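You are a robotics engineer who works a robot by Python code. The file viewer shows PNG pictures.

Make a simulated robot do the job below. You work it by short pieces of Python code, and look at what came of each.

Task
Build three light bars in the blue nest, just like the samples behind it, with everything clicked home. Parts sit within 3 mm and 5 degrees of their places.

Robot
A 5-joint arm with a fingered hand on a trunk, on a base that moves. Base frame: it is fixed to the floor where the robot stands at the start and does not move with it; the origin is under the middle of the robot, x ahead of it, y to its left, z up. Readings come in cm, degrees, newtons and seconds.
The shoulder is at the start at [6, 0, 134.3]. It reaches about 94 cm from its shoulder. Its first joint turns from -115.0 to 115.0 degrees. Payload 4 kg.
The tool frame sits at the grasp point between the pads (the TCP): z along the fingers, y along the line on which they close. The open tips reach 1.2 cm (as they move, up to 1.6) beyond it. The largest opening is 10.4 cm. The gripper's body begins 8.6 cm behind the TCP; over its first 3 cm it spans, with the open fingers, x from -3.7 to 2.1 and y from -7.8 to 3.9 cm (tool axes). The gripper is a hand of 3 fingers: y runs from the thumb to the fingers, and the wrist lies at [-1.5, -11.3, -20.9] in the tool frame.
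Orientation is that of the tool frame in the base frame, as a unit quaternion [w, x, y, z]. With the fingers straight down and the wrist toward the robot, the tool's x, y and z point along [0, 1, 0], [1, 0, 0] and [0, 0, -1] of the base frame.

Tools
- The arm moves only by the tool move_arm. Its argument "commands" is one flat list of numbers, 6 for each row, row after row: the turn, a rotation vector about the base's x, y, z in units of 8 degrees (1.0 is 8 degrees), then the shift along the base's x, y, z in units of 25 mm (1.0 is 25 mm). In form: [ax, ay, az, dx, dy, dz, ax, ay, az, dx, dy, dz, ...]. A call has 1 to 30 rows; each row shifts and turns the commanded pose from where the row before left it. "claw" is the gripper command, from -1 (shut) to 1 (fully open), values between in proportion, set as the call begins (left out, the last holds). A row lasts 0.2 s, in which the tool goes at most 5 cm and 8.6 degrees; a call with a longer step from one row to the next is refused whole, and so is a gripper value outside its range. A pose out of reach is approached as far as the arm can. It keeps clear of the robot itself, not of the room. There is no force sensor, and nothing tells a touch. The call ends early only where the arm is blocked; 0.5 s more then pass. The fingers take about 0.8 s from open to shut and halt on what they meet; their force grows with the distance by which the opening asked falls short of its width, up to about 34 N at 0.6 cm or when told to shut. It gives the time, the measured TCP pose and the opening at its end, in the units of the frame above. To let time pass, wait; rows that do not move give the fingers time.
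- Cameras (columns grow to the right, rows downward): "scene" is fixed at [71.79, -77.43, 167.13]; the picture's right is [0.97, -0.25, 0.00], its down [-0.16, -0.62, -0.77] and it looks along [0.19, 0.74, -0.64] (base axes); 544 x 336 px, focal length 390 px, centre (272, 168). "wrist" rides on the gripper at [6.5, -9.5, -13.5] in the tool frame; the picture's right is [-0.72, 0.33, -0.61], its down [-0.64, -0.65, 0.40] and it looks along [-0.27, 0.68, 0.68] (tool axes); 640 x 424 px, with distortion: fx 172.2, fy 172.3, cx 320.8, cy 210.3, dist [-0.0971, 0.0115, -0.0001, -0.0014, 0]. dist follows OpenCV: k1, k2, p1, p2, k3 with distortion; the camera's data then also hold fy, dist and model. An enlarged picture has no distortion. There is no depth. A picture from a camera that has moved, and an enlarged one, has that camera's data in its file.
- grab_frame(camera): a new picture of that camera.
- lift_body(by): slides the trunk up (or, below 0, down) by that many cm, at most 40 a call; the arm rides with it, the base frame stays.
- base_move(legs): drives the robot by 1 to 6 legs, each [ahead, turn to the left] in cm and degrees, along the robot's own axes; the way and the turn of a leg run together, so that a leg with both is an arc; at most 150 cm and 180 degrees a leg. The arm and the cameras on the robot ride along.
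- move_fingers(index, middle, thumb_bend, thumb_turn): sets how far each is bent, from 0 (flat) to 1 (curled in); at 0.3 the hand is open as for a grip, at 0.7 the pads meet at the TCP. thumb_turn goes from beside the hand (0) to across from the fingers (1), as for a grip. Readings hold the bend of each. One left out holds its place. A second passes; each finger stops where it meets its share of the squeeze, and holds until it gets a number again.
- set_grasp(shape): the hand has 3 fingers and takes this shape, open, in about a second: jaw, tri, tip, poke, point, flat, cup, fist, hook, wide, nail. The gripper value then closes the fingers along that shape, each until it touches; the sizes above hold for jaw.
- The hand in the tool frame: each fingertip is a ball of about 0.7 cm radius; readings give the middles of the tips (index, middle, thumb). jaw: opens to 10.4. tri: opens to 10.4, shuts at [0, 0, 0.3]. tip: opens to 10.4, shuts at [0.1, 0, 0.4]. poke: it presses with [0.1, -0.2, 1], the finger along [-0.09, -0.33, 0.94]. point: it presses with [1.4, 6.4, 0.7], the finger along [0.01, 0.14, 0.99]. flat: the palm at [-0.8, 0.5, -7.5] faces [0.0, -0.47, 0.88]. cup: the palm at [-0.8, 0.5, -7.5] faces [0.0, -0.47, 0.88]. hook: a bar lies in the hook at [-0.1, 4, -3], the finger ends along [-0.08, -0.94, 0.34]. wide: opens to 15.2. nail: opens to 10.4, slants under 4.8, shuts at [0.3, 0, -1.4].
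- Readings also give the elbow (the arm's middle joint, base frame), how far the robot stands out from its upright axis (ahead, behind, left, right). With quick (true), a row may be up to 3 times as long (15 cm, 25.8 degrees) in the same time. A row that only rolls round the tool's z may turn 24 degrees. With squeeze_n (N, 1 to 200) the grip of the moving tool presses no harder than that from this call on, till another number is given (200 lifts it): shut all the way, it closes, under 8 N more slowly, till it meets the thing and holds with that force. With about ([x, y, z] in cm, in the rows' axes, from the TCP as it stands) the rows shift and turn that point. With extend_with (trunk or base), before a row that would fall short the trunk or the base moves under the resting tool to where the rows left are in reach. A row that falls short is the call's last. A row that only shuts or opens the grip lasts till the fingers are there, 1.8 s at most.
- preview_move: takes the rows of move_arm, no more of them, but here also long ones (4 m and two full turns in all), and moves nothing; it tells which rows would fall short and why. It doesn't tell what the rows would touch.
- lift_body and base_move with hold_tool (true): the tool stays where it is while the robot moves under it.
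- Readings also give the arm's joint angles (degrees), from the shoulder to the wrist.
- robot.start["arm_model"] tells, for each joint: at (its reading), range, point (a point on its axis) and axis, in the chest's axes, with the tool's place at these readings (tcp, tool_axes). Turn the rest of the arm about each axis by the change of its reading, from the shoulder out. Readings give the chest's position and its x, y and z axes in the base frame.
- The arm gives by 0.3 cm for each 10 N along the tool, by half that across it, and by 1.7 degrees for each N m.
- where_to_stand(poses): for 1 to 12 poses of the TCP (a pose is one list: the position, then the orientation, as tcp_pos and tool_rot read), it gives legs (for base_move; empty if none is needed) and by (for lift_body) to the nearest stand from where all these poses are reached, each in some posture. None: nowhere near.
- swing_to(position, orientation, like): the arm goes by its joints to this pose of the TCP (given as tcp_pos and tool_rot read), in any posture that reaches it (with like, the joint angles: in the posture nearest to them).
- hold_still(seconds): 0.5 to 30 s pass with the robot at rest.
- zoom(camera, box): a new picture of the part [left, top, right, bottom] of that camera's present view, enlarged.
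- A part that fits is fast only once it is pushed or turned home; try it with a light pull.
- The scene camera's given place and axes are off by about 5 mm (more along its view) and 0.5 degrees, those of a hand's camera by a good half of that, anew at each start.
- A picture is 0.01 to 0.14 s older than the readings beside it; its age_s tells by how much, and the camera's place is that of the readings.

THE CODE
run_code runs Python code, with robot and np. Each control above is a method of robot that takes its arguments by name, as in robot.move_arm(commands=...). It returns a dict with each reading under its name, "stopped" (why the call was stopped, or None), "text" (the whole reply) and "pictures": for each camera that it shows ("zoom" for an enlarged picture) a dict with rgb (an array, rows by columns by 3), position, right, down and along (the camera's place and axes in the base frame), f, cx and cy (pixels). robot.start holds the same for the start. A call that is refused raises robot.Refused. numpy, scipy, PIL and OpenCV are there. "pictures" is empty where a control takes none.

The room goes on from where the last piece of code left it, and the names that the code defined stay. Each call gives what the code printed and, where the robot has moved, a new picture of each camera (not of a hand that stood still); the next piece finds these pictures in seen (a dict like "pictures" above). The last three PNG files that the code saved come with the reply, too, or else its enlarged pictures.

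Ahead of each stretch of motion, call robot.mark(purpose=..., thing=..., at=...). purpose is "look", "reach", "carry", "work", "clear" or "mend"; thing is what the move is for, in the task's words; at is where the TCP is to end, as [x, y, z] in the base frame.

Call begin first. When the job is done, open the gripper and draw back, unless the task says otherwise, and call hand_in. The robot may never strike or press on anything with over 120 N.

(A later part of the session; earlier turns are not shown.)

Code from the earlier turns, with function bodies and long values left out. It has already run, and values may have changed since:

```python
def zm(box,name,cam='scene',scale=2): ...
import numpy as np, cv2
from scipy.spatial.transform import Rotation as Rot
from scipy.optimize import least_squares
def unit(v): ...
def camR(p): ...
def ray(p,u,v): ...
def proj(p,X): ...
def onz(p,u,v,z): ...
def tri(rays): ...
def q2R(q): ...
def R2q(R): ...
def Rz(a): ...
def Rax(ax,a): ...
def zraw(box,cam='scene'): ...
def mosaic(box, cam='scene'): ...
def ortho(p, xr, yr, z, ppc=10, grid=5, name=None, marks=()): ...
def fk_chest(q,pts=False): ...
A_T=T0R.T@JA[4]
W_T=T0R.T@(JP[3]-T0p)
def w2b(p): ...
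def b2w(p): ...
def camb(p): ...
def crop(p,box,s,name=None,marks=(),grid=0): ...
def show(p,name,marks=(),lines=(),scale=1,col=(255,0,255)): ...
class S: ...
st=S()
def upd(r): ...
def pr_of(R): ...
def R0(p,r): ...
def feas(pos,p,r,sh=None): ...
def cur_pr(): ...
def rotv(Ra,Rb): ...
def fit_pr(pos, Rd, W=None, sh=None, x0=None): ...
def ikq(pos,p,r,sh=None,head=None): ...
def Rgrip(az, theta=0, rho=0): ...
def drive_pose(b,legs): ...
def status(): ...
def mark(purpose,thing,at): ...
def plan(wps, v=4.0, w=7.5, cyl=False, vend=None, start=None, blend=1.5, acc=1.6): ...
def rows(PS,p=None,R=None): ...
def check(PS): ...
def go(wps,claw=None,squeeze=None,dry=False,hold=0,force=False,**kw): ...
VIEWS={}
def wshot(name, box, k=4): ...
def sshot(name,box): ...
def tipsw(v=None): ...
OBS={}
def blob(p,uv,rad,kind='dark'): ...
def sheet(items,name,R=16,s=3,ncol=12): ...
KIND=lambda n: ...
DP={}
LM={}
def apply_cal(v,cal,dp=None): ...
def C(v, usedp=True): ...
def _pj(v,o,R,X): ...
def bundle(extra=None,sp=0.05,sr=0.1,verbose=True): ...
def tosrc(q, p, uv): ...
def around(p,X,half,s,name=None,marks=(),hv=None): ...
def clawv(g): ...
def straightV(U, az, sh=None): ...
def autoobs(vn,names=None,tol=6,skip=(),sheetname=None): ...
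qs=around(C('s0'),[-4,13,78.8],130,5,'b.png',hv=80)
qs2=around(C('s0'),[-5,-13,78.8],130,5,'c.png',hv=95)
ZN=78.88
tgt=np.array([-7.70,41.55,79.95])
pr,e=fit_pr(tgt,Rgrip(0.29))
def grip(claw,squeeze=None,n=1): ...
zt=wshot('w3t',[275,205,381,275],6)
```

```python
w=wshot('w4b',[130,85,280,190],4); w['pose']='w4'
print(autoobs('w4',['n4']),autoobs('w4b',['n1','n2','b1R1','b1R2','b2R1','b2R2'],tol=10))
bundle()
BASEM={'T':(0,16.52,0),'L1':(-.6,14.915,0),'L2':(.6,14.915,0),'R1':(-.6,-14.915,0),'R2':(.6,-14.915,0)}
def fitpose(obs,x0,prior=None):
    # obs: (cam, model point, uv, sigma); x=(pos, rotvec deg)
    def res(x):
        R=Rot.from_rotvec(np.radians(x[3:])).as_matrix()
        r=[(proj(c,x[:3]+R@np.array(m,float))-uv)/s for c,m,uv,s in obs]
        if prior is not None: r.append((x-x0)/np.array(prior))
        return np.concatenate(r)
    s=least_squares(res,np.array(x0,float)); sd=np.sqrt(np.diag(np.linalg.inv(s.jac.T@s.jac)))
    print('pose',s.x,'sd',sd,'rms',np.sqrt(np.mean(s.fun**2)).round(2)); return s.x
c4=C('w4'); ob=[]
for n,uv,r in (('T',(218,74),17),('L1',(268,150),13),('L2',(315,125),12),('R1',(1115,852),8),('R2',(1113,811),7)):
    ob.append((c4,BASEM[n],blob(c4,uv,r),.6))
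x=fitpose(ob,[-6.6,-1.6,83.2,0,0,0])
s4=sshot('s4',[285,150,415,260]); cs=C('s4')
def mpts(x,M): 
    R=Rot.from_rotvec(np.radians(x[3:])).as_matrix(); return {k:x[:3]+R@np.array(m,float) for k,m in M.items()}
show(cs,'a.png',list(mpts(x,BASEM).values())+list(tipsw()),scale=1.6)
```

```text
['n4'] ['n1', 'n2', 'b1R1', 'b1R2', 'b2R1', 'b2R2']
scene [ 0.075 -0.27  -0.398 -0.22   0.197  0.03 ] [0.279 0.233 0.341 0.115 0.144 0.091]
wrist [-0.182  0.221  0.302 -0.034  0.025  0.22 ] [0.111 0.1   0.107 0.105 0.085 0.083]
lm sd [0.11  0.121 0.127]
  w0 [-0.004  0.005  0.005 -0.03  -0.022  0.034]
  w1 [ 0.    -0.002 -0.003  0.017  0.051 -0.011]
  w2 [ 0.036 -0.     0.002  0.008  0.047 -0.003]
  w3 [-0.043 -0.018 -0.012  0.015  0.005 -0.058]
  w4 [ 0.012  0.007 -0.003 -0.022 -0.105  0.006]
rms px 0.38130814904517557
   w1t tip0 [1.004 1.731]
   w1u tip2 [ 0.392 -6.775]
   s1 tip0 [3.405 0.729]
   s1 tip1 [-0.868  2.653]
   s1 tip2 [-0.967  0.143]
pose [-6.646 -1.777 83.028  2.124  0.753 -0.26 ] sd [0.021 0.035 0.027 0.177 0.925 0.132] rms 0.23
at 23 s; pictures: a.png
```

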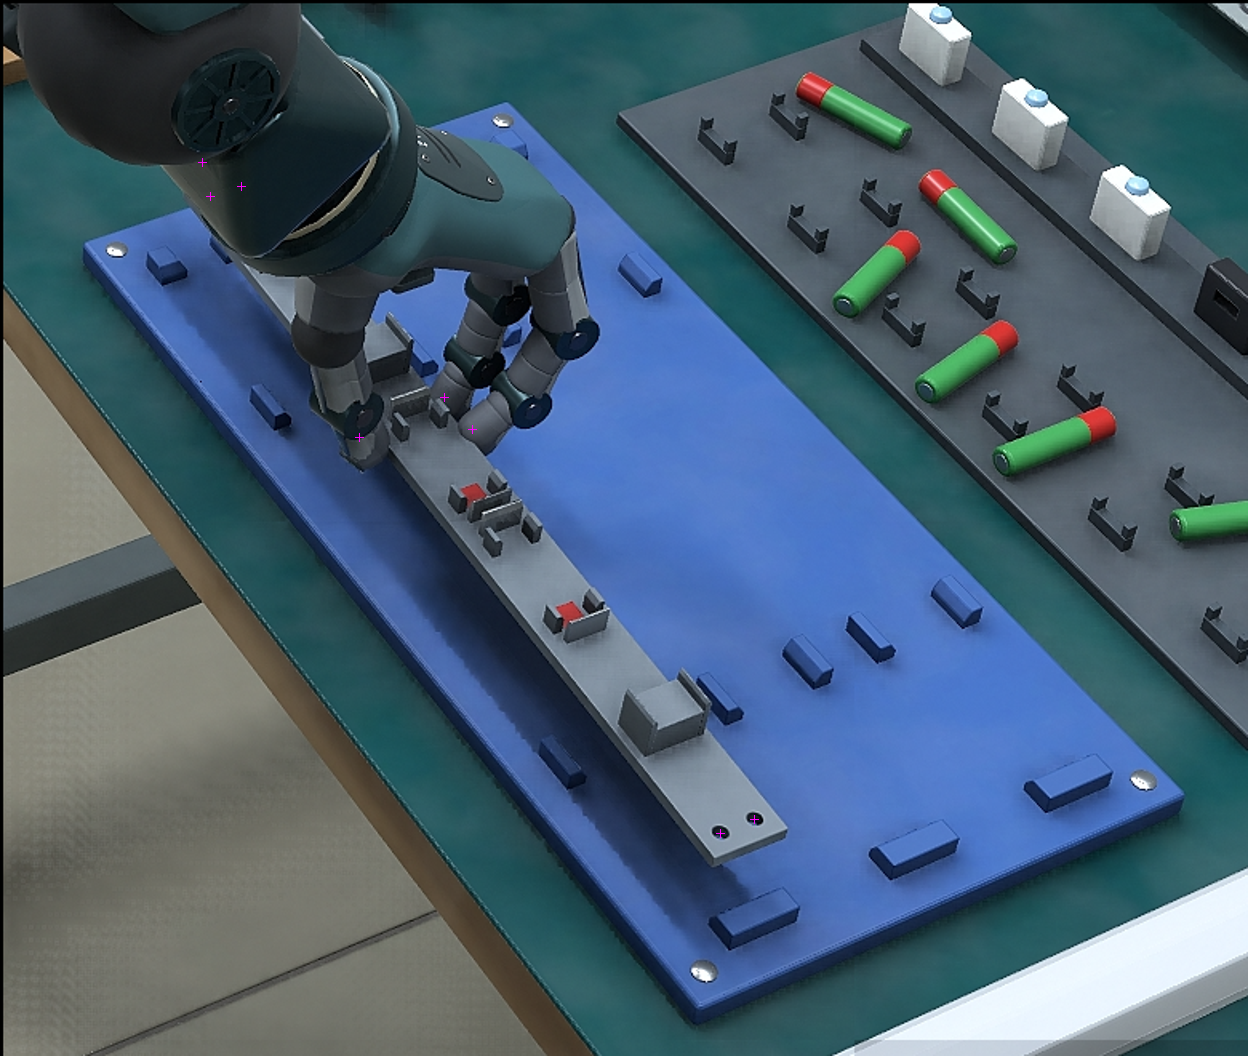

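```python
def lanes():
    global LANE
    c=C('s0'); 
    def f(q,u): return onz(c,*tosrc(q,VIEWS['s0'],u),ZN)
    k=[f(qs,u) for u in [(354,407),(482,363),(798,254),(920,213),(1229,109)]]
    g=[f(qs2,u) for u in [(320,421),(552,325),(810,221),(1036,130),(1233,48)]]
    s=[f(qs2,u) for u in [(707,873),(1207,657)]]
    L0=(k[0]+k[1])/2; L1=(k[2]+k[3])/2; G0=(g[0]+g[1])/2; G1=(g[2]+g[3])/2
    Vc=((L0[1]+L1[1])/2+(s[0][1]+s[1][1])/2)/2
    ang=np.degrees(np.arctan2(((G0-L0)[0]+(G1-L1)[0])/2,(L0-G0)[1])); pitch=((L1-L0)[0]+(G1-G0)[0])/2
    U0=np.interp(Vc,[G0[1],L0[1]],[G0[0],L0[0]])
    LANE=[np.array([U0+i*pitch,Vc+(i-.5)*pitch*np.radians(ang),ZN]) for i in range(3)]
    print('lanes',LANE,'ang',ang,'pitch',pitch); return ang
print([LM[k] for k in ('n1','n2','n3','n4')])
ZN=np.mean([LM[k][2] for k in ('n1','n2','n3','n4')])-0.1; NA=lanes()
c=C('w4'); rel=x[:3]-c['tp']; print('plate centre from tcp',rel)
dyaw=NA-x[5]; tgt=LANE[0]-Rz(dyaw)@rel; tgt[2]=ZN+1.13
pr,e=fit_pr(tgt,Rz(dyaw)@c['tR'],W=[.3,1,1]); print(tgt,pr,e)
```

```text
[array([-8.698, 16.588, 78.974]), array([ 7.529, 16.664, 79.003]), array([  7.671, -18.404,  78.941]), array([ -8.553, -18.443,  78.921])]
lanes [array([-6.246, -1.389, 78.86 ]), array([-0.425, -1.375, 78.86 ]), array([ 5.395, -1.36 , 78.86 ])] ang 0.1457389294574045 pitch 5.820651982156509
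plate centre from tcp [-0.035 -3.093 -0.309]
[-6.232  1.704 79.99 ] [52.786  0.648] [0.192 0.    0.012]
at 23 s; pictures: none, as the robot has not moved
```

```python
go([(tgt+[0,0,1.5],*pr),(tgt,*pr,0.8)],v=1.6,blend=.5)
w=wshot('w5',[130,85,480,370],3); show(C('w5'),'a.png',list(mpts(np.r_[LANE[0]+[0,0,.4],0,0,NA],BASEM).values()),scale=1)
```

```text
go 4 rows: tcp [-6.097  1.745 80.29 ] err [0.136 0.041 0.3  ] [-0.025 -0.073  0.06 ] gap 1.78 stop None
["joints allow a turn about the tool's z of: [0.0, 0.0]"]
at 24 s; pictures: scene, wrist, a.png
```

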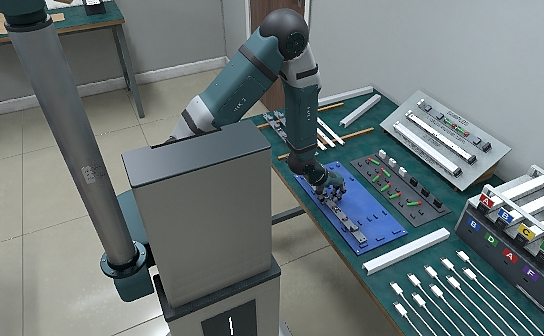

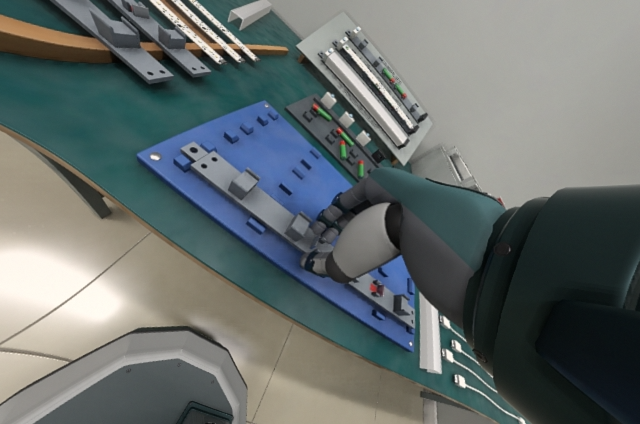

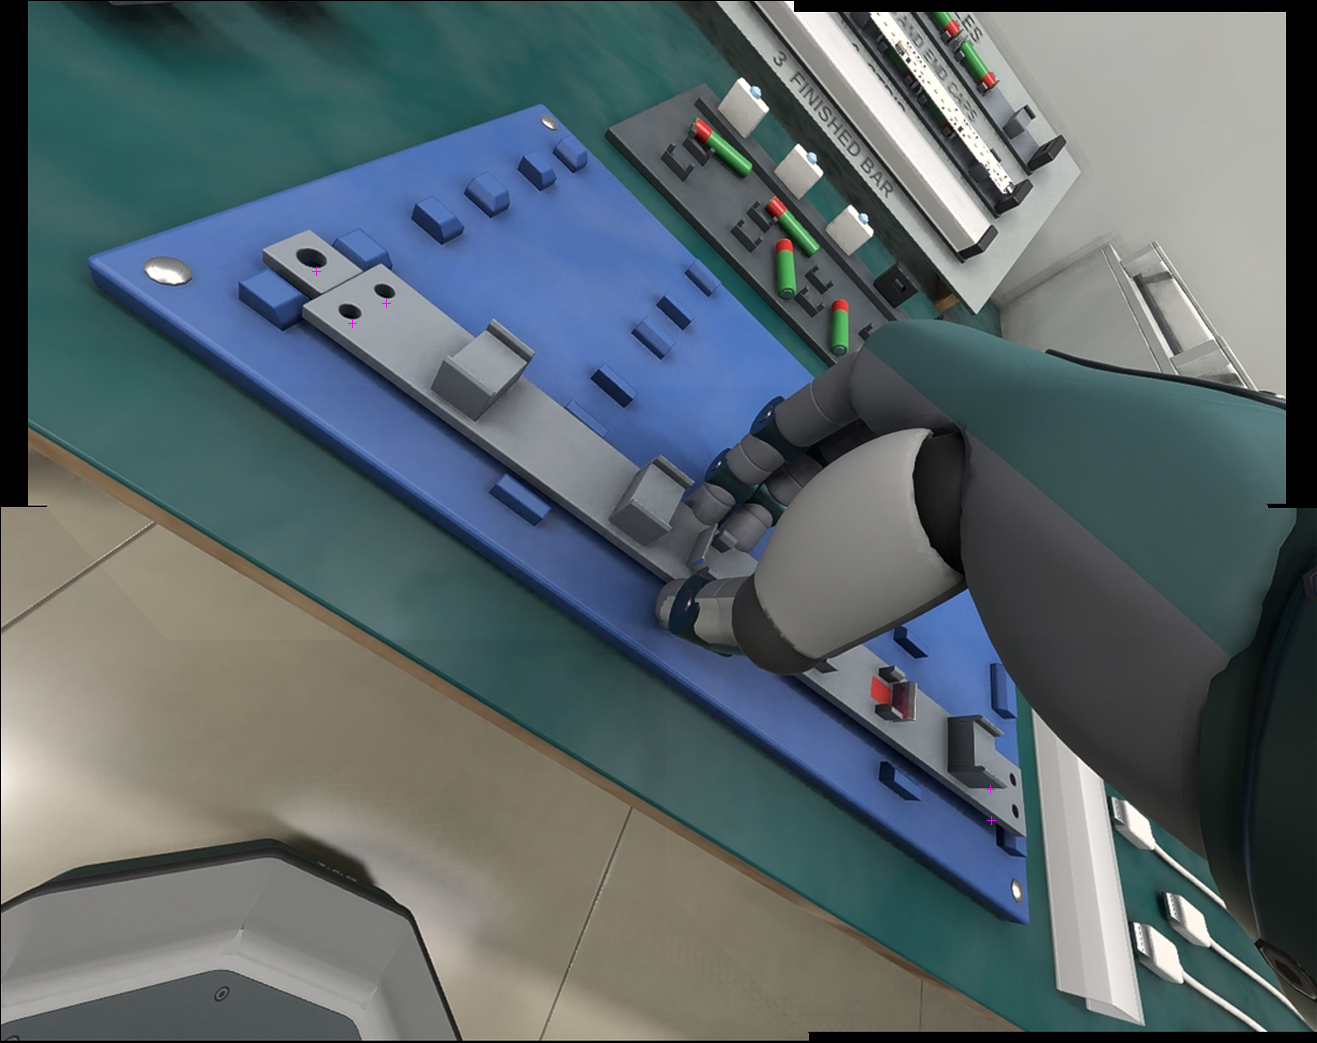

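```python
print(autoobs('w5',['n1','n2','n4'],tol=10)); 
def partpose(views,M,x0,rad,tol=25,kind='dark',prior=None):
    ob=[]
    for vn in views:
        c=C(vn)
        for n,X in mpts(np.array(x0,float),M).items():
            d=(X-c['position'])@camR(c)[:,2]; uv=proj(c,X); rr=max(3,c['f']/d*(rad[n] if isinstance(rad,dict) else rad))
            r=blob(c,uv,rr,kind)
            if r is not None and np.hypot(*(r-uv))<tol: ob.append((c,M[n],r,.6))
    print(len(ob),'obs'); return fitpose(ob,x0,prior),ob
c5=C('w5'); ob=[]
for n,uv,r in (('T',(311,258),12),('L1',(350,311),9),('L2',(385,291),9),('R1',(1015,811),5),('R2',(1013,779),5)):
    ob.append((c5,BASEM[n],blob(c5,uv,r),.6))
x=fitpose(ob,[-6.6,-1.6,80.2,0,0,0])
s5=sshot('s5',[310,175,400,260]); cs=C('s5')
around(cs,[-6,-15,79.5],80,6,'a.png',list(mpts(x,BASEM).values()),hv=60)
around(cs,st.p,80,6,'b.png',tipsw(),hv=60); print(st.tips)
```

```text
['n1', 'n2', 'n4']
pose [-6.117 -1.34  80.088 -0.78   0.255  1.212] sd [0.026 0.05  0.039 0.248 1.245 0.171] rms 0.1
[[ 0.53  1.55  0.37]
 [-1.2   1.66  0.37]
 [-0.2  -1.84  0.33]]
at 24 s; pictures: a.png, b.png
```

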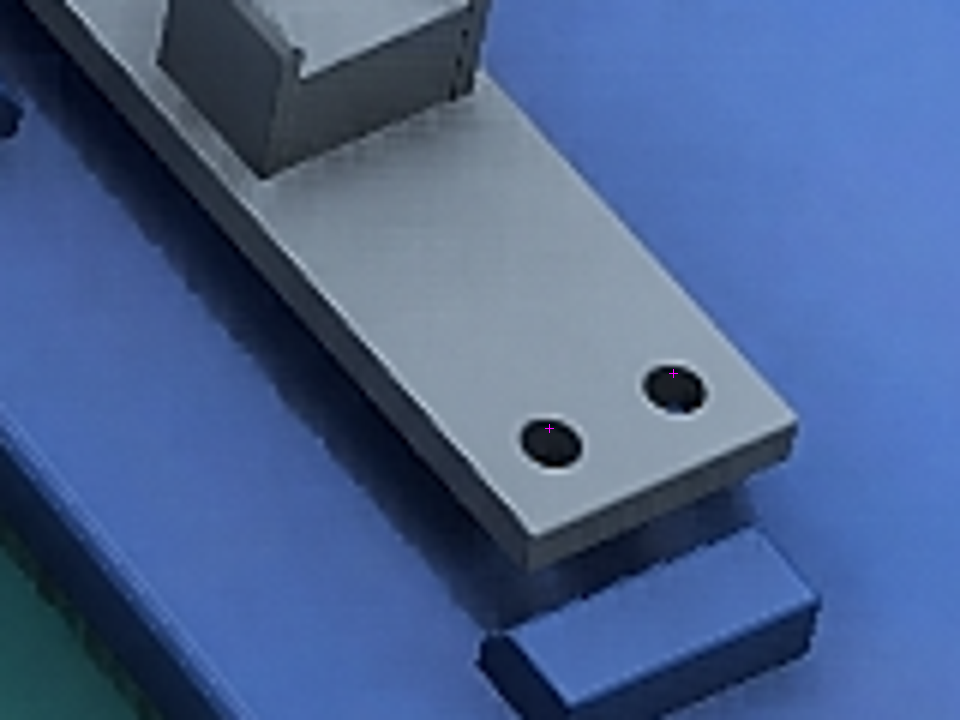

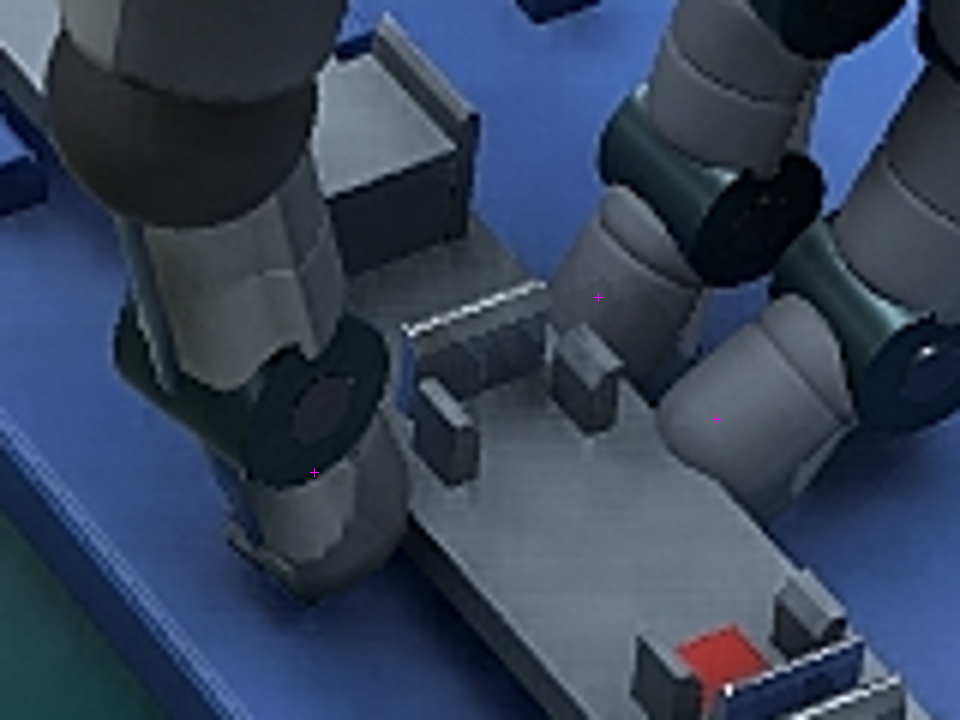

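```python
KIND=lambda n:{'b':'dark','g':'green','n':'screw','c':'blue'}[n[0]]
src=open('lib10.py').read().replace("'bgn'","'bgnc'").replace("'n':.42}","'n':.42,'c':.33}"); open('lib10.py','w').write(src); exec(src)
for n,a,b in (('c0',(905,429),(756,92)),('c1',(965,481),(811,157)),('c2',(1029,536),(862,218))):
    r0=blob(VIEWS['s0'],a,6,'blue'); r1=blob(VIEWS['w5'],b,5,'blue'); OBS['s0',n]=(r0,1.); OBS['w5',n]=(r1,1.); LM[n]=tri([ray(C('s0'),*r0),ray(C('w5'),*r1)])[0]
print(autoobs('w4',['c1','c2']),autoobs('w1',['c0','c1','c2']))
bundle(sp=0.08,sr=0.12); print([LM[k] for k in ('c0','c1','c2')])
ob=[(C('w5'),m,uv,s) for c,m,uv,s in ob]
for n in ('R1','R2'): ob.append((cs,BASEM[n],blob(cs,proj(cs,mpts(x,BASEM)[n])+[0,2],5),.5))
ob=[(C('s5') if c['cam']=='scene' else c,m,uv,s) for c,m,uv,s in ob]
x=fitpose(ob,x); print(C('w5')['tp']); NA=lanes()
```

```text
Traceback (most recent call last):
  File "code29", line 5, in <module>
    r0=blob(VIEWS['s0'],a,6,'blue'); r1=blob(VIEWS['w5'],b,5,'blue'); OBS['s0',n]=(r0,1.); OBS['w5',n]=(r1,1.); LM[n]=tri([ray(C('s0'),*r0),ray(C('w5'),*r1)])[0]
                                                                                                                           ~~~^^^^^^^^^^^^^
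TypeError: Value after * must be an iterable, not NoneType
at 24 s; pictures: none, as the robot has not moved
```

```python
src=open('lib8.py').read().replace("g=a[...,2]-a[...,0]\n","g=np.clip(np.minimum(a[...,2]-a[...,0],a[...,2]-130),0,30)*2\n").replace("OBS={}","pass"); open('lib8.py','w').write(src); exec(src)
for k in [k for k in OBS if k[1][0]=='c']: del OBS[k]
it=[]
for n,a,b in (('c0',(905,429),(756,92)),('c1',(965,481),(811,157)),('c2',(1029,536),(862,218))):
    r0=blob(VIEWS['s0'],a,6,'blue'); r1=blob(VIEWS['w5'],b,6,'blue'); print(r0,r1)
    if r0 is None or r1 is None: continue
    OBS['s0',n]=(r0,1.); OBS['w5',n]=(r1,1.); LM[n]=tri([ray(C('s0'),*r0),ray(C('w5'),*r1)])[0]; it+=[(VIEWS['s0'],r0,n),(VIEWS['w5'],r1,n)]
sheet(it,'a.png')
cc=[k for k in LM if k[0]=='c']
print(autoobs('w4',cc),autoobs('w1',cc))
bundle(sp=0.08,sr=0.12); print([LM[k] for k in cc])
ob=[(C('w5'),m,uv,s) for c,m,uv,s in ob]; cs=C('s5')
for n in ('R1','R2'): ob.append((cs,BASEM[n],blob(cs,proj(cs,mpts(x,BASEM)[n])+[0,2],5),.5))
x=fitpose(ob,x); print(C('w5')['tp']); NA=lanes()
```

```text
[906.632 429.479] [755.326  91.678]
[966.546 481.686] [811.424 157.514]
[1028.8    535.948] [863.016 218.012]
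['c2'] ['c0', 'c1', 'c2']
scene [ 0.079 -0.108 -0.47  -0.272  0.116  0.056] [0.286 0.245 0.324 0.112 0.14  0.097]
wrist [-0.202  0.246  0.292  0.013 -0.013  0.192] [0.112 0.102 0.111 0.119 0.097 0.095]
lm sd [0.117 0.126 0.131]
  w0 [ 0.001  0.008  0.009 -0.042 -0.035  0.052]
  w1 [ 0.013  0.013 -0.007  0.026  0.069 -0.009]
  w2 [ 0.029 -0.003  0.009  0.01   0.024  0.011]
  w3 [-0.051 -0.026 -0.007  0.005  0.002 -0.04 ]
  w4 [ 0.022  0.03   0.036 -0.02  -0.136  0.001]
  w5 [-0.003 -0.044 -0.06  -0.003  0.052 -0.054]
rms px 0.3771569575476792
   w1t tip0 [-0.042  1.596]
   w1u tip2 [-2.338 -6.404]
   s1 tip0 [3.772 0.451]
   s1 tip1 [-0.496  2.42 ]
   s1 tip2 [-0.878 -0.3  ]
[array([23.504, 12.203, 81.654]), array([23.561,  6.797, 81.629]), array([23.526,  1.414, 81.668])]
pose [-6.088 -1.377 80.017 -0.978  0.254  1.092] sd [0.012 0.014 0.018 0.073 1.086 0.053] rms 0.22
[-6.099  1.701 80.23 ]
lanes [array([-6.185, -1.33 , 78.86 ]), array([-0.362, -1.309, 78.86 ]), array([ 5.46 , -1.288, 78.86 ])] ang 0.20465351933002196 pitch 5.822087154414829
at 24 s; pictures: a.png
```

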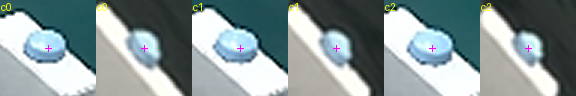

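```python
tgt=st.p+[-0.12,-0.02,0.12]; pr,e=fit_pr(tgt,Rz(-0.6)@st.R,W=[.3,1,1]); print(pr,e)
go([(tgt,*pr)])
mark('clear','light bar base',[-5,1.7,84])
grip(clawv(3.6))
w=wshot('w6',[130,85,480,370],3)
def basecheck(vn,lane,sn=None):
    x0=np.r_[LANE[lane]+[0,0,.4],0,0,NA]
    return partpose([vn]+([sn] if sn else []),BASEM,x0,dict(T=.33,L1=.25,L2=.25,R1=.25,R2=.25))[0]
x=basecheck('w6',0); show(C('w6'),'a.png',list(mpts(x,BASEM).values()),scale=.8)
```

```text
[52.709  1.322] [0.435 0.001 0.027]
go 1 rows: tcp [-6.153  1.716 80.28 ] err [ 0.063 -0.009 -0.13 ] [-0.216 -0.265 -0.001] gap 1.89 stop None
["joints allow a turn about the tool's z of: [0.0, 0.0]"]
grip: tcp [-6.161  1.727 80.28 ] gap 3.64 tips [[0.53, 2.51, 0.34], [-1.06, 2.52, 0.38], [0.04, -2.63, 0.26]] None t 26.2
5 obs
pose [-6.405 -1.398 79.423  0.037 -0.162  0.332] sd [0.027 0.051 0.041 0.265 1.3   0.177] rms 0.11
at 26 s; pictures: scene, wrist, a.png
```

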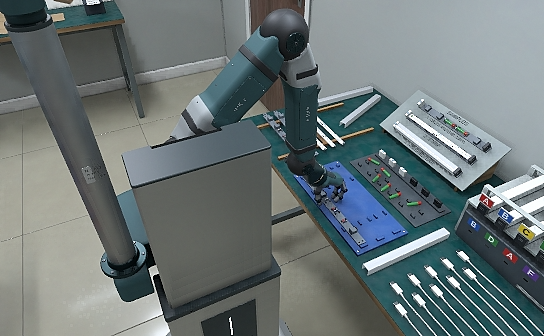

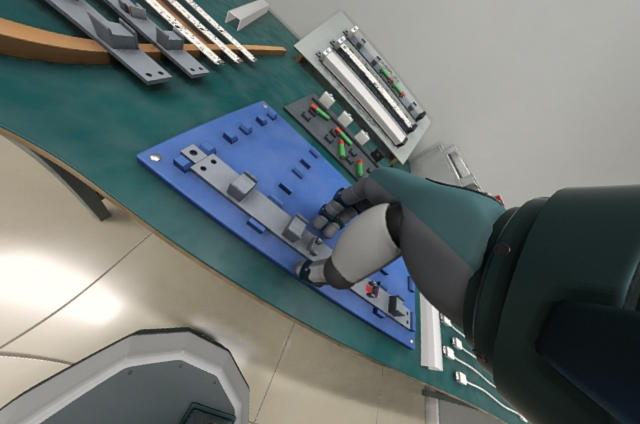

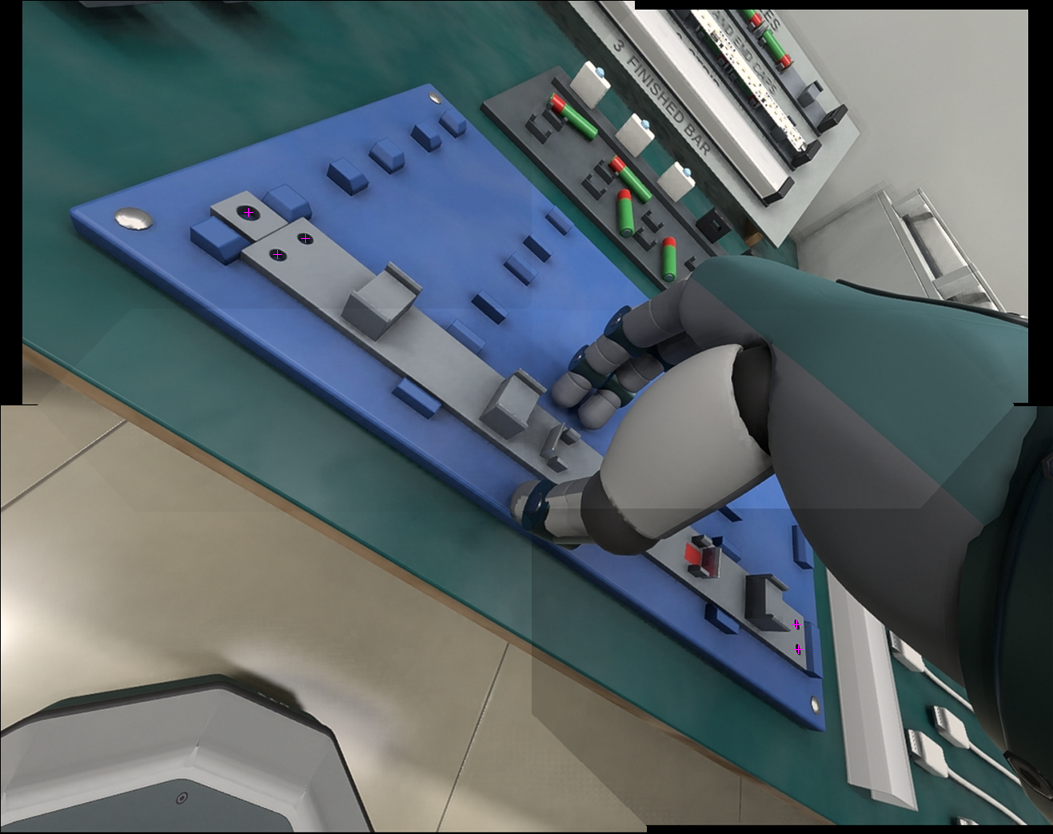

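```python
LIVE=set(k for k in LM if k[0] in 'bgnc' and not k.startswith('b0'))
def addbase(lane,x):
    for n,X in mpts(x,BASEM).items(): LM['bN%d%s'%(lane,n)]=X; LIVE.add('bN%d%s'%(lane,n))
addbase(0,x); print(autoobs('w6',['n1','n2','n4','c0','c1','c2']+[k for k in LIVE if k.startswith('bN')]))
mark('reach','light bar base',[-2.7,39.55,80.1])
go([(st.p+[0,0,2.2],53,0),(np.array([-2.7,st.p[1]-.5,84]),53,0)],v=2.5,blend=1)
upd(robot.base_move(legs=[[37.8-st.sh[1],0]])); status()
w=wshot('w7',[130,110,480,380],3)
s7=sshot('s7',[240,100,415,260])
print(autoobs('w7',[k for k in LIVE if k[:2] in('b1','b2') or k[0]=='g']+['n1','bN0T','bN0L1','bN0L2'],skip=['b2R1','b2R2'],sheetname='a.png'))
print(autoobs('s7',[k for k in LIVE if k.startswith('bN')]))
bundle(sp=0.08,sr=0.12); print({k:LM[k] for k in sorted(LIVE) if k[:2] in('b1','bN')}); print(C('w7')['tp'])
```

```text
['n2', 'n4', 'c0', 'c1', 'c2', 'bN0R1', 'bN0R2', 'bN0L1', 'bN0L2', 'bN0T']
go 4 rows: tcp [-2.729  1.247 83.8  ] err [-0.029  0.02  -0.2  ] [ 0.019  0.321 -0.19 ] gap 3.55 stop None
["joints allow a turn about the tool's z of: [0.0, 0.0]"]
tcp [-2.673 39.035 83.83 ] pr [53.2  0. ] q [ 89.7  34.  132.4 -23.2   0. ] gap 3.55 base [-48.003  31.02   89.93 ] sh [-48.004  37.473 112.438] t 29.9 stopped None
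['b1R1', 'b1L1', 'g0', 'b1L2', 'g2', 'b1T', 'b1R2', 'g1', 'b2T', 'b2L1', 'b2L2', 'n1', 'bN0T', 'bN0L1', 'bN0L2']
['bN0R1', 'bN0R2', 'bN0L1', 'bN0L2', 'bN0T']
scene [ 0.043 -0.075 -0.444 -0.264  0.161  0.009] [0.273 0.226 0.294 0.101 0.134 0.088]
wrist [-0.19   0.233  0.284  0.008  0.01   0.2  ] [0.111 0.1   0.109 0.117 0.09  0.089]
lm sd [0.113 0.122 0.127]
  w0 [-0.01   0.012  0.013 -0.048 -0.03   0.046]
  w1 [ 0.054  0.045 -0.043 -0.034  0.122 -0.068]
  w2 [ 0.054  0.034 -0.028 -0.063  0.072 -0.075]
  w3 [-0.045 -0.01  -0.031  0.021  0.007 -0.033]
  w4 [-0.     0.028  0.018 -0.041 -0.084 -0.033]
  w5 [-0.029 -0.048 -0.076 -0.018  0.087 -0.072]
  w6 [ 0.097  0.019  0.015 -0.018  0.018 -0.054]
  w7 [-0.112 -0.112  0.136  0.232 -0.276  0.35 ]
rms px 0.6302651519559639
   w7 b2T [ 0.651 -2.079]
   w7 b2L1 [ 0.244 -2.714]
   w7 b2L2 [ 0.263 -2.063]
   w1t tip0 [0.474 1.885]
   w1u tip2 [-1.049 -6.679]
   s1 tip0 [3.59  0.286]
   s1 tip1 [-0.658  2.241]
   s1 tip2 [-0.948 -0.281]
{'b1L1': array([-3.353, 53.549, 79.753]), 'b1L2': array([-2.151, 53.554, 79.754]), 'b1R1': array([-3.222, 23.798, 79.728]), 'b1R2': array([-2.025, 23.801, 79.728]), 'b1T': array([-2.764, 55.147, 79.76 ]), 'bN0L1': array([-7.014, 13.539, 79.483]), 'bN0L2': array([-5.816, 13.543, 79.492]), 'bN0R1': array([ -6.858, -16.266,  79.446]), 'bN0R2': array([ -5.655, -16.259,  79.443]), 'bN0T': array([-6.432, 15.134, 79.498])}
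[-2.785 38.923 83.966]
at 30 s; pictures: scene, wrist, a.png
```

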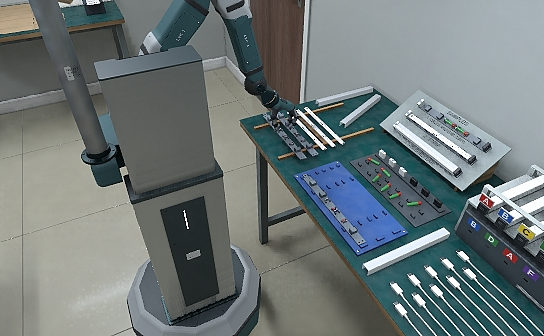

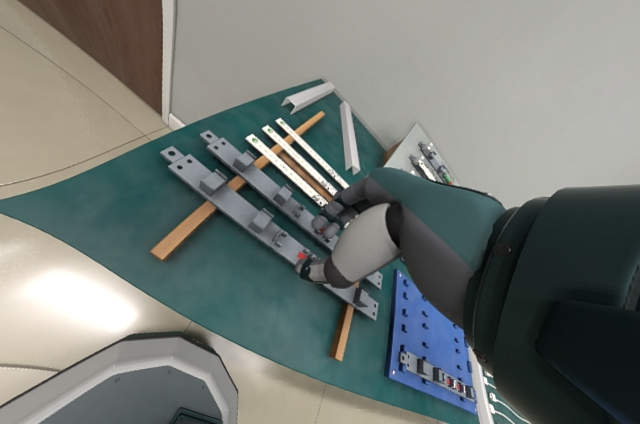

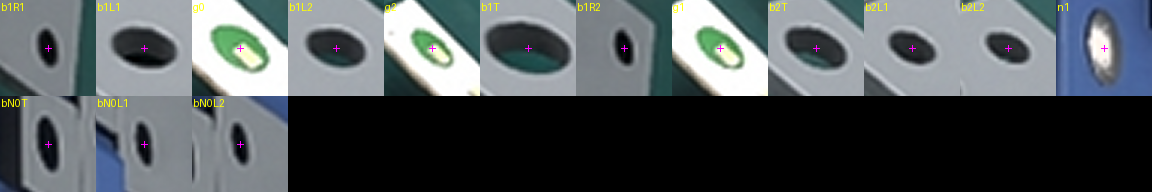

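```python
for k in [k for k in OBS if k[0] in('w7','w3') and k[1].startswith('b1')]: del OBS[k]
for k in [k for k in OBS if k[0] in('w4b',) and k[1].startswith('b1')]: del OBS[k]
bundle(sp=0.08,sr=0.12,verbose=False); print(DP['w7'])
ZN=79.0; NA=lanes()
RAD=dict(T=.33,L1=.25,L2=.25,R1=.25,R2=.25)
x0=np.r_[np.mean([LM['b1'+k] for k in('L1','L2','R1','R2')],0),0,0,.27]; print(x0)
x,ob=partpose(['w7'],BASEM,x0,RAD,prior=[1,1,.02,.05,.05,2])
```

```text
[ 0.012  0.052  0.066  0.012 -0.019  0.034]
lanes [array([-6.295, -1.426, 79.   ]), array([-0.485, -1.406, 79.   ]), array([ 5.325, -1.385, 79.   ])] ang 0.20142076996138777 pitch 5.80978907988492
[-2.721 38.609 79.748  0.     0.     0.27 ]
5 obs
pose [-2.547 38.788 79.732  0.01  -0.     0.04 ] sd [0.011 0.014 0.013 0.049 0.05  0.051] rms 0.28
at 30 s; pictures: none, as the robot has not moved
```

```python
def corr(vn):  # true minus read position at the view
    return DP.get(vn,np.zeros(6))[:3]
def pickbase(x,vn,Vg):
    tgt=np.array([x[0]-(Vg-x[1])*np.radians(x[5])+0.02,Vg,x[2]+0.42]); pr,e=fit_pr(tgt,Rgrip(x[5]),W=[2,2,1]); print(pr,e)
    go([(tgt+[0,0,1.6],*pr),(tgt,*pr,1.0)],v=1.6,claw=clawv(3.1),blend=.5)
    grip(-1,15); return pr
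pr=pickbase(x,'w7',39.4)
LIVE-=set(k for k in LIVE if k.startswith('b1'))
mark('carry','light bar base',[-.5,-.8,80.4])
go([(st.p+[0,0,1.5],*pr),(np.array([-0.6,st.p[1],83.0]),*pr)],v=1.8,blend=.7)
relV=st.p[1]-x[1]; need=LANE[1][1]+relV-1.51-47.5*np.radians(NA)
upd(robot.base_move(legs=[[need-st.sh[1],0]])); status()
w=wshot('w8',[130,85,480,370],3)
print(autoobs('w8',['n1','n2','n4','c0','c1','c2','b2R1','b2R2']+[k for k in LIVE if k.startswith('bN')],tol=8))
bundle(sp=0.08,sr=0.12,verbose=False); print(DP['w8'])
x0=np.r_[st.p+[0,-relV,-.42],0,0,0]
xh,ob=partpose(['w8'],BASEM,x0,RAD); show(C('w8'),'a.png',list(mpts(xh,BASEM).values()),scale=.8)
```

```text
[52.999  0.177] [0.118 0.001 0.325]
go 4 rows: tcp [-2.365 39.402 80.46 ] err [0.163 0.002 0.308] [-0.003 -0.501  0.132] gap 3.13 stop None
["joints allow a turn about the tool's z of: [0.0, 0.0]"]
grip: tcp [-2.361 39.269 80.57 ] gap 2.1 tips [[0.62, 1.15, 0.17], [-1.08, 1.49, 0.23], [0.13, -1.33, 0.13]] None t 32.5
go 3 rows: tcp [-0.828 39.442 82.7  ] err [-0.228  0.174 -0.3  ] [0.131 0.056 0.168] gap 1.85 stop None
["joints allow a turn about the tool's z of: [0.0, 0.0]"]
tcp [-0.842 -1.515 82.69 ] pr [53.   0.3] q [ 89.4  37.5 128.4 -22.9   0.3] gap 1.85 base [-48.389  -9.19   89.43 ] sh [-48.184  -3.259 112.376] t 36.0 stopped None
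['n2', 'c0', 'c1', 'c2', 'bN0R1', 'bN0R2']
[ 0.063 -0.079 -0.017 -0.01   0.015 -0.051]
1 obs
code25:13: RuntimeWarning: invalid value encountered in sqrt
  s=least_squares(res,np.array(x0,float)); sd=np.sqrt(np.diag(np.linalg.inv(s.jac.T@s.jac)))
pose [-0.818 -2.244 82.241 -0.008 -0.    -0.006] sd [1.081e+06 8.778e+05       nan 7.265e+06 1.096e+08 4.194e+06] rms 0.0
at 36 s; pictures: scene, wrist, a.png
```

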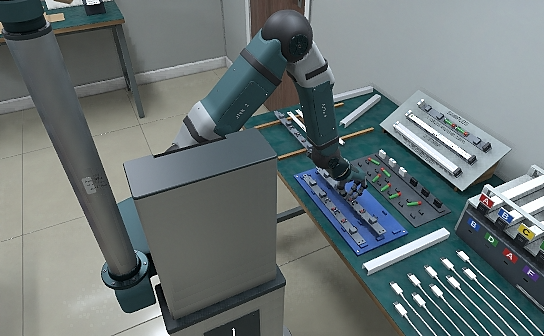

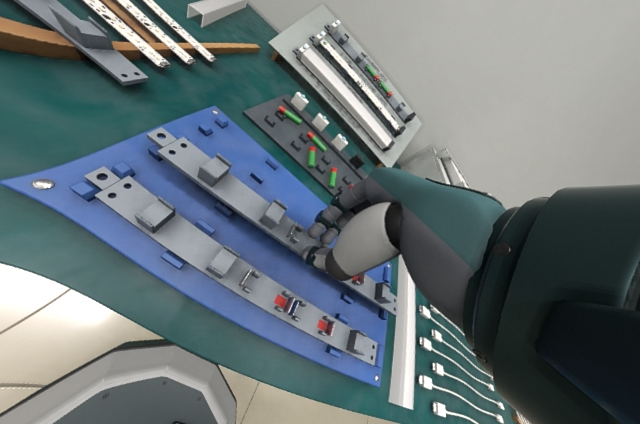

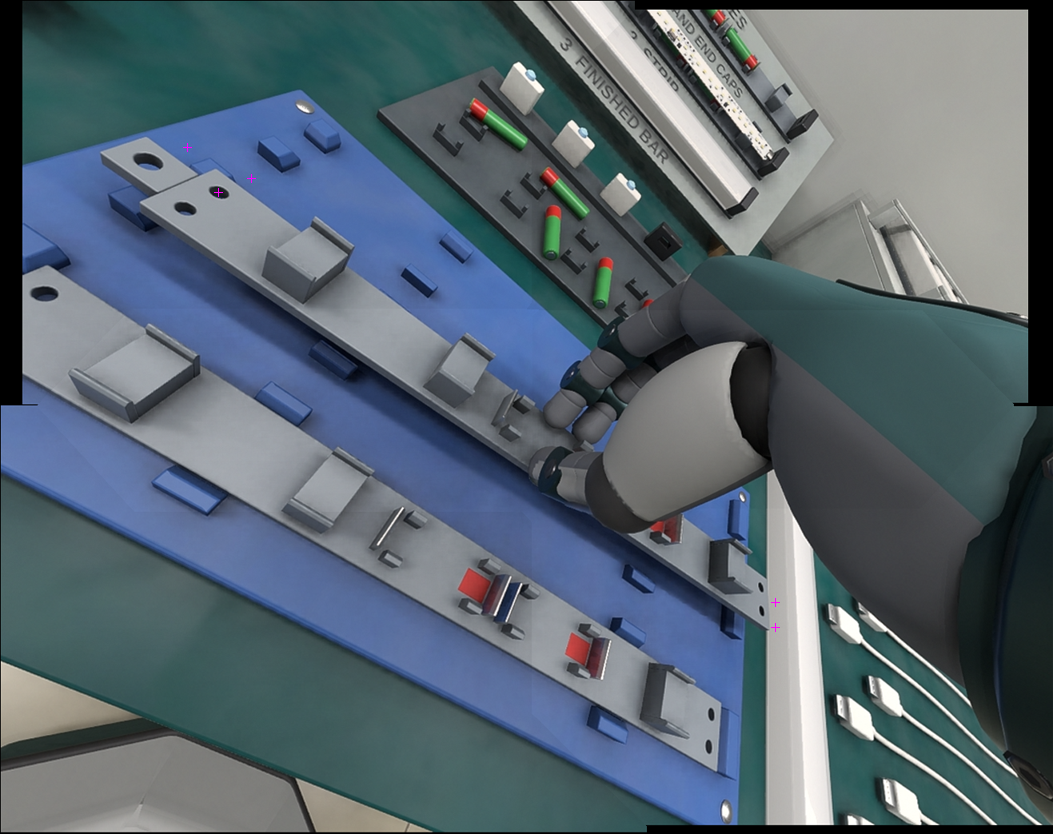

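```python
c8=C('w8'); ob=[]
for n,uv,r in (('T',(147,160),13),('L1',(185,208),10),('L2',(218,192),10),('R1',(762,611),5),('R2',(761,587),5)):
    ob.append((c8,BASEM[n],blob(c8,np.array(uv)/.8,r),.6))
xh=fitpose(ob,x0); print(c8['tp'],st.tips)
s8=sshot('s8',[255,100,415,260]); cs=C('s8')
around(cs,st.p,100,5,'a.png',list(tipsw()),hv=80)
around(cs,[-1,12,80],380,1.5,'b.png',list(mpts(xh,BASEM).values())+[LM[k] for k in LM if k.startswith('b2')],hv=400)
```

```text
pose [-0.979 -2.15  81.805  1.046  1.304  3.563] sd [0.017 0.051 0.028 0.216 1.207 0.146] rms 0.25
[-0.779 -1.594 82.673] [[ 0.62  1.15  0.17]
 [-1.09  1.67  0.33]
 [ 0.03 -1.19  0.07]]
at 36 s; pictures: a.png, b.png
```

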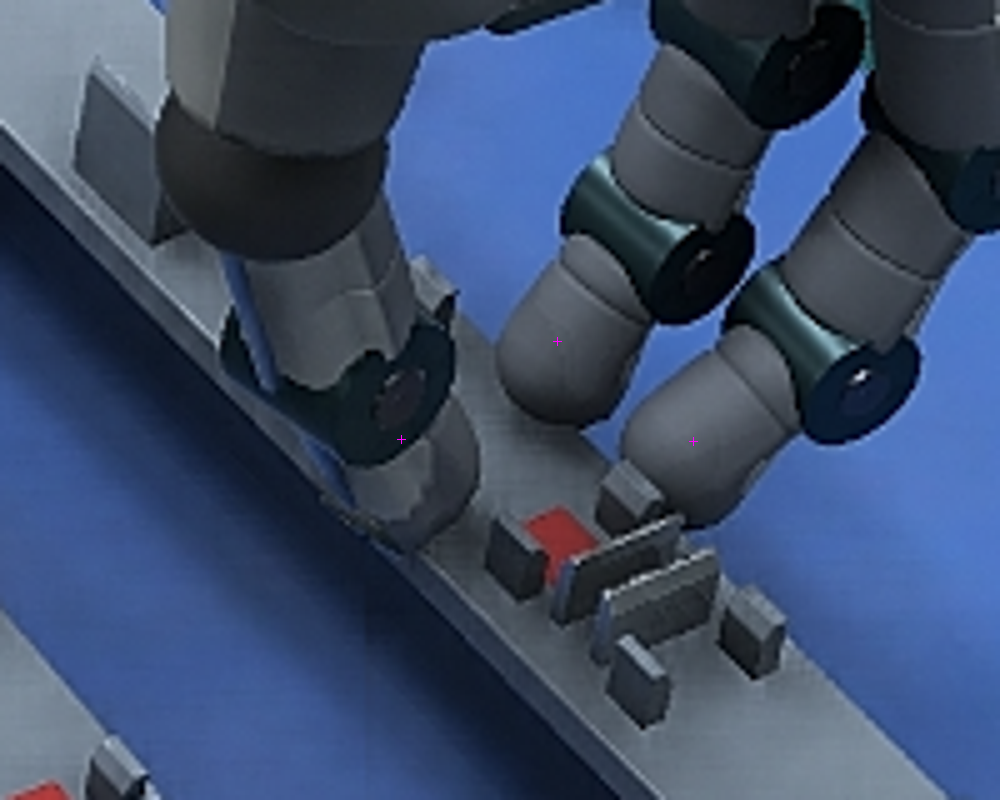

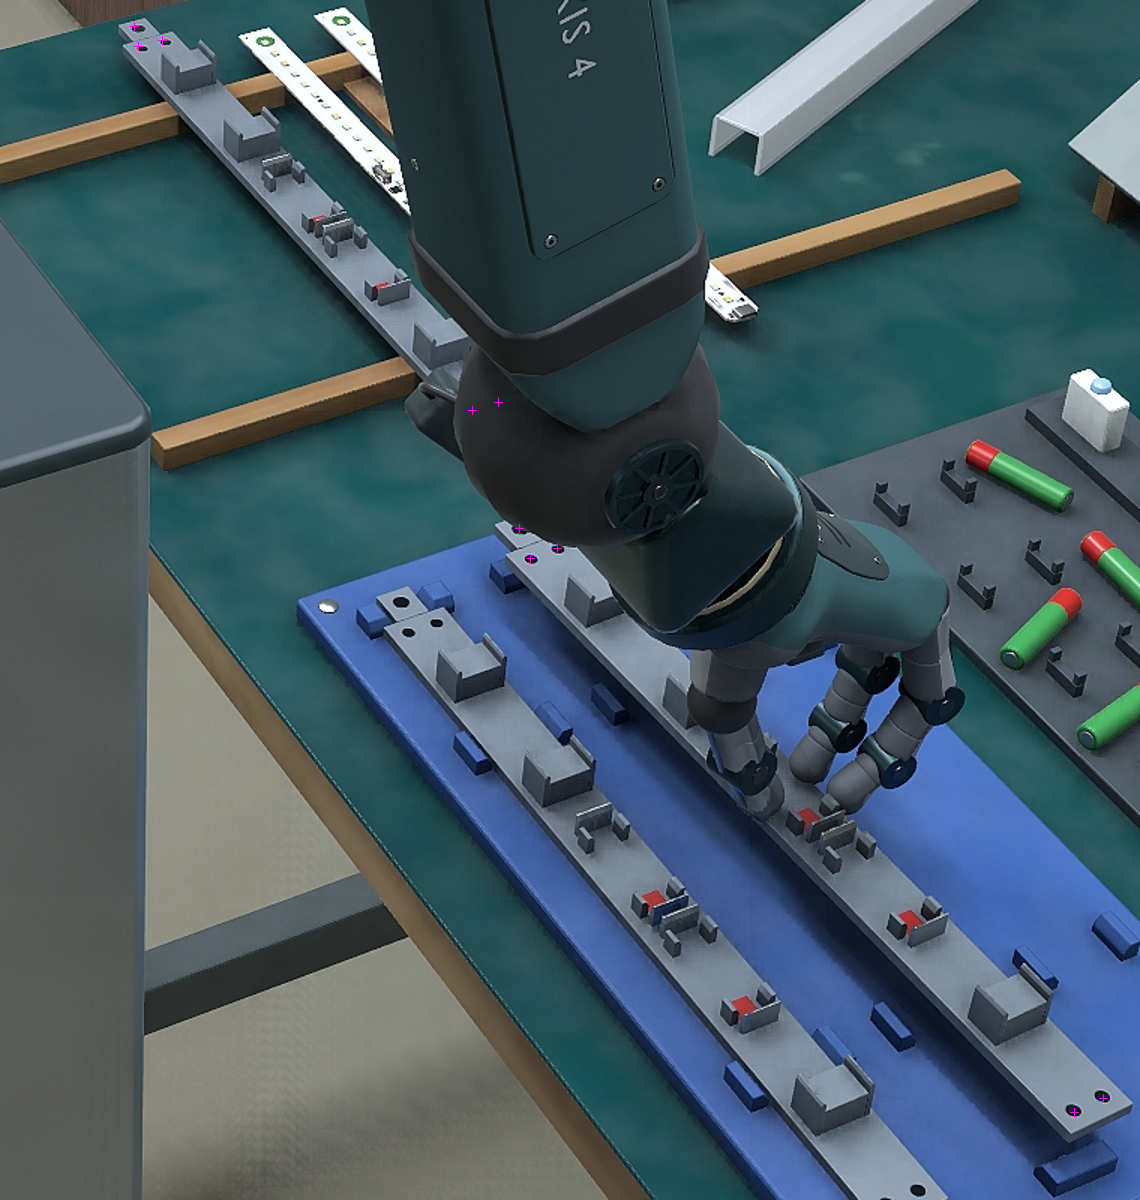

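```python
def inhand(x,vn):
    c=C(vn); R=Rot.from_rotvec(np.radians(x[3:])).as_matrix()
    return c['tR'].T@(x[:3]-c['tp']),c['tR'].T@R
def toolfor(H,pos,R):  # tool pose that puts the held part at pos,R
    Rt=R@H[1].T; return pos-Rt@H[0],Rt
def shoulderV(tp,Rt,U=None):
    # V of the shoulder (at its present U) from which the pose is exactly reachable
    a=Rt@A_T; w=tp+Rt@W_T; U=st.sh[0] if U is None else U
    return w[1]-(w[0]-U)*a[1]/a[0]
H=inhand(xh,'w8'); tp,Rt=toolfor(H,LANE[1]+[0,0,.46],Rz(NA)@Rax([1,0,0],0.5)@Rax([0,1,0],1.0)); print(tp,shoulderV(tp,Rt),st.sh)
upd(robot.base_move(legs=[[shoulderV(tp,Rt)-st.sh[1],0]])); status()
t1=tp+[0,0,1.2]; pr,e=fit_pr(t1,Rt,W=[1,1,2]); print(pr,e)
go([(t1+[0,0,.6],*pr),(t1,*pr)],v=1.5,blend=.5)
w=wshot('w9',[100,85,480,400],3)
print(autoobs('w9',['n1','n2','n4','c0','c1','c2']+[k for k in LIVE if k.startswith('bN')],tol=8))
bundle(sp=0.08,sr=0.12,verbose=False); print(DP['w9'])
def heldguess(H,vn):
    c=C(vn); return np.r_[c['tp']+c['tR']@H[0],np.degrees(Rot.from_matrix(c['tR']@H[1]).as_rotvec())]
xh,ob=partpose(['w9'],BASEM,heldguess(H,'w9'),RAD); show(C('w9'),'a.png',list(mpts(xh,BASEM).values()),scale=.7); print(LANE[1])
```

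```text
[-0.257 -0.854 80.323] 1.1530516704744898 [-48.184  -3.259 112.376]
tcp [-0.91   2.904 82.71 ] pr [53.   0.3] q [ 89.4  37.5 128.4 -22.9   0.3] gap 1.85 base [-48.49   -5.194  89.73 ] sh [-48.036   0.961 112.332] t 37.3 stopped None
[52.614 -0.616] [ 0.142 -0.01   0.025]
go 4 rows: tcp [-0.06  -0.865 81.43 ] err [ 0.196 -0.011 -0.093] [-0.048  0.171 -0.113] gap 1.85 stop None
["joints allow a turn about the tool's z of: [0.0, 0.0]"]
['n2', 'n4', 'c0', 'c1', 'c2', 'bN0R1', 'bN0R2', 'bN0L2']
[-0.042 -0.009  0.002 -0.032  0.056 -0.005]
5 obs
pose [-0.142 -1.432 80.57   0.291  0.706 -0.122] sd [0.019 0.05  0.029 0.222 1.211 0.144] rms 0.11
[-0.485 -1.406 79.   ]
at 38 s; pictures: scene, wrist, a.png
```

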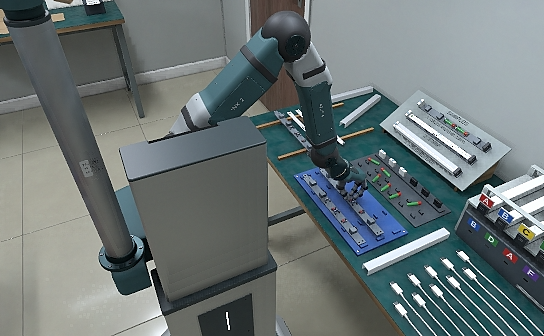

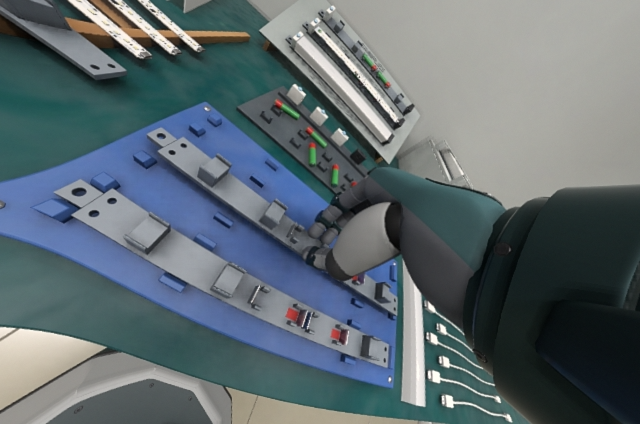

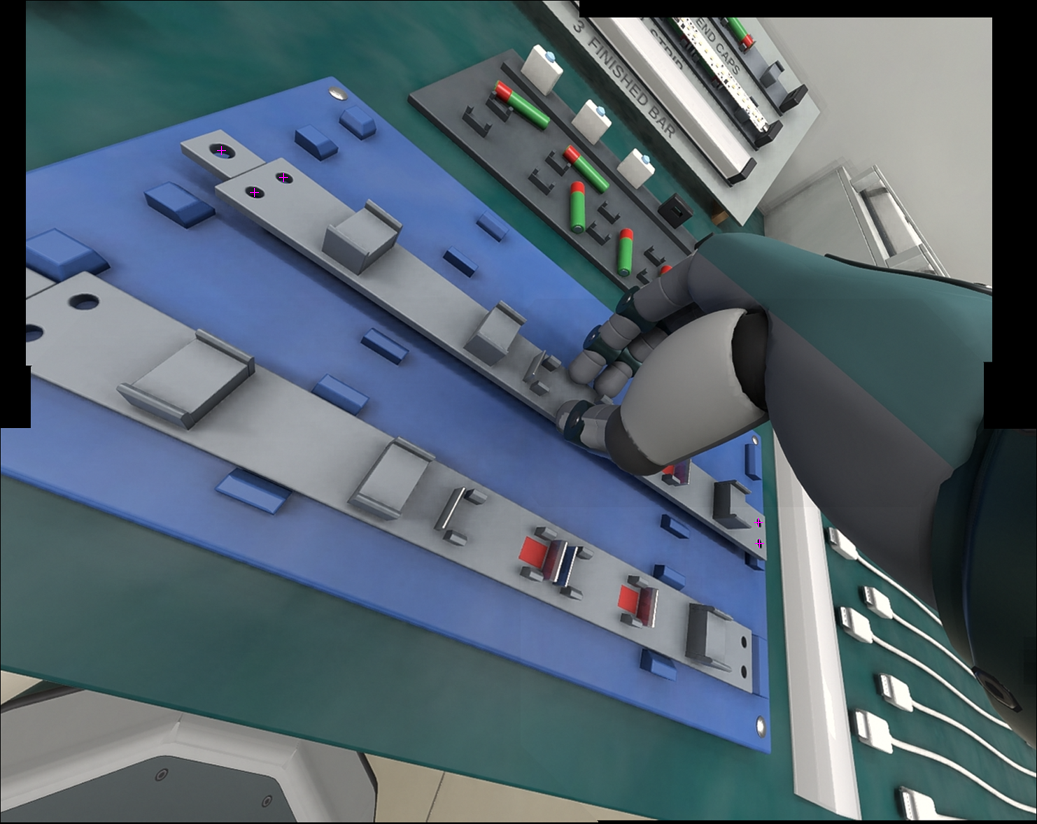

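```python
d=LANE[1]+[0,0,.5]-xh[:3]; tgt=st.p+d; pr,e=fit_pr(tgt,Rz(.2)@st.R,W=[1,1,1]); print(d,pr,e)
go([(st.p+[d[0],d[1],-.3],*pr),(tgt,*pr)],v=.7,blend=.25)
w=wshot('w10',[100,85,480,400],3); autoobs('w10',['n2','n4','c0','c1','c2']+[k for k in LIVE if k.startswith('bN')],tol=8)
bundle(sp=0.08,sr=0.12,verbose=False); print(DP['w10'])
xh,ob=partpose(['w10'],BASEM,np.r_[LANE[1]+[0,0,.5],0,0,NA],RAD)
```

```text
[-0.343  0.026 -1.07 ] [52.781 -0.739] [-0.014  0.001 -0.01 ]
go 2 rows: tcp [-0.433 -0.74  80.37 ] err [-0.03   0.099  0.01 ] [ 0.014 -0.001 -0.19 ] gap 1.86 stop None
["joints allow a turn about the tool's z of: [0.0, 0.0]"]
[ 0.039  0.126 -0.051  0.052  0.045  0.043]
5 obs
pose [-0.576 -1.437 79.524 -0.016  0.434  0.138] sd [0.019 0.05  0.029 0.223 1.214 0.143] rms 0.07
at 39 s; pictures: scene, wrist, 184_zoom.png, 185_zoom.png, 186_zoom.png
```

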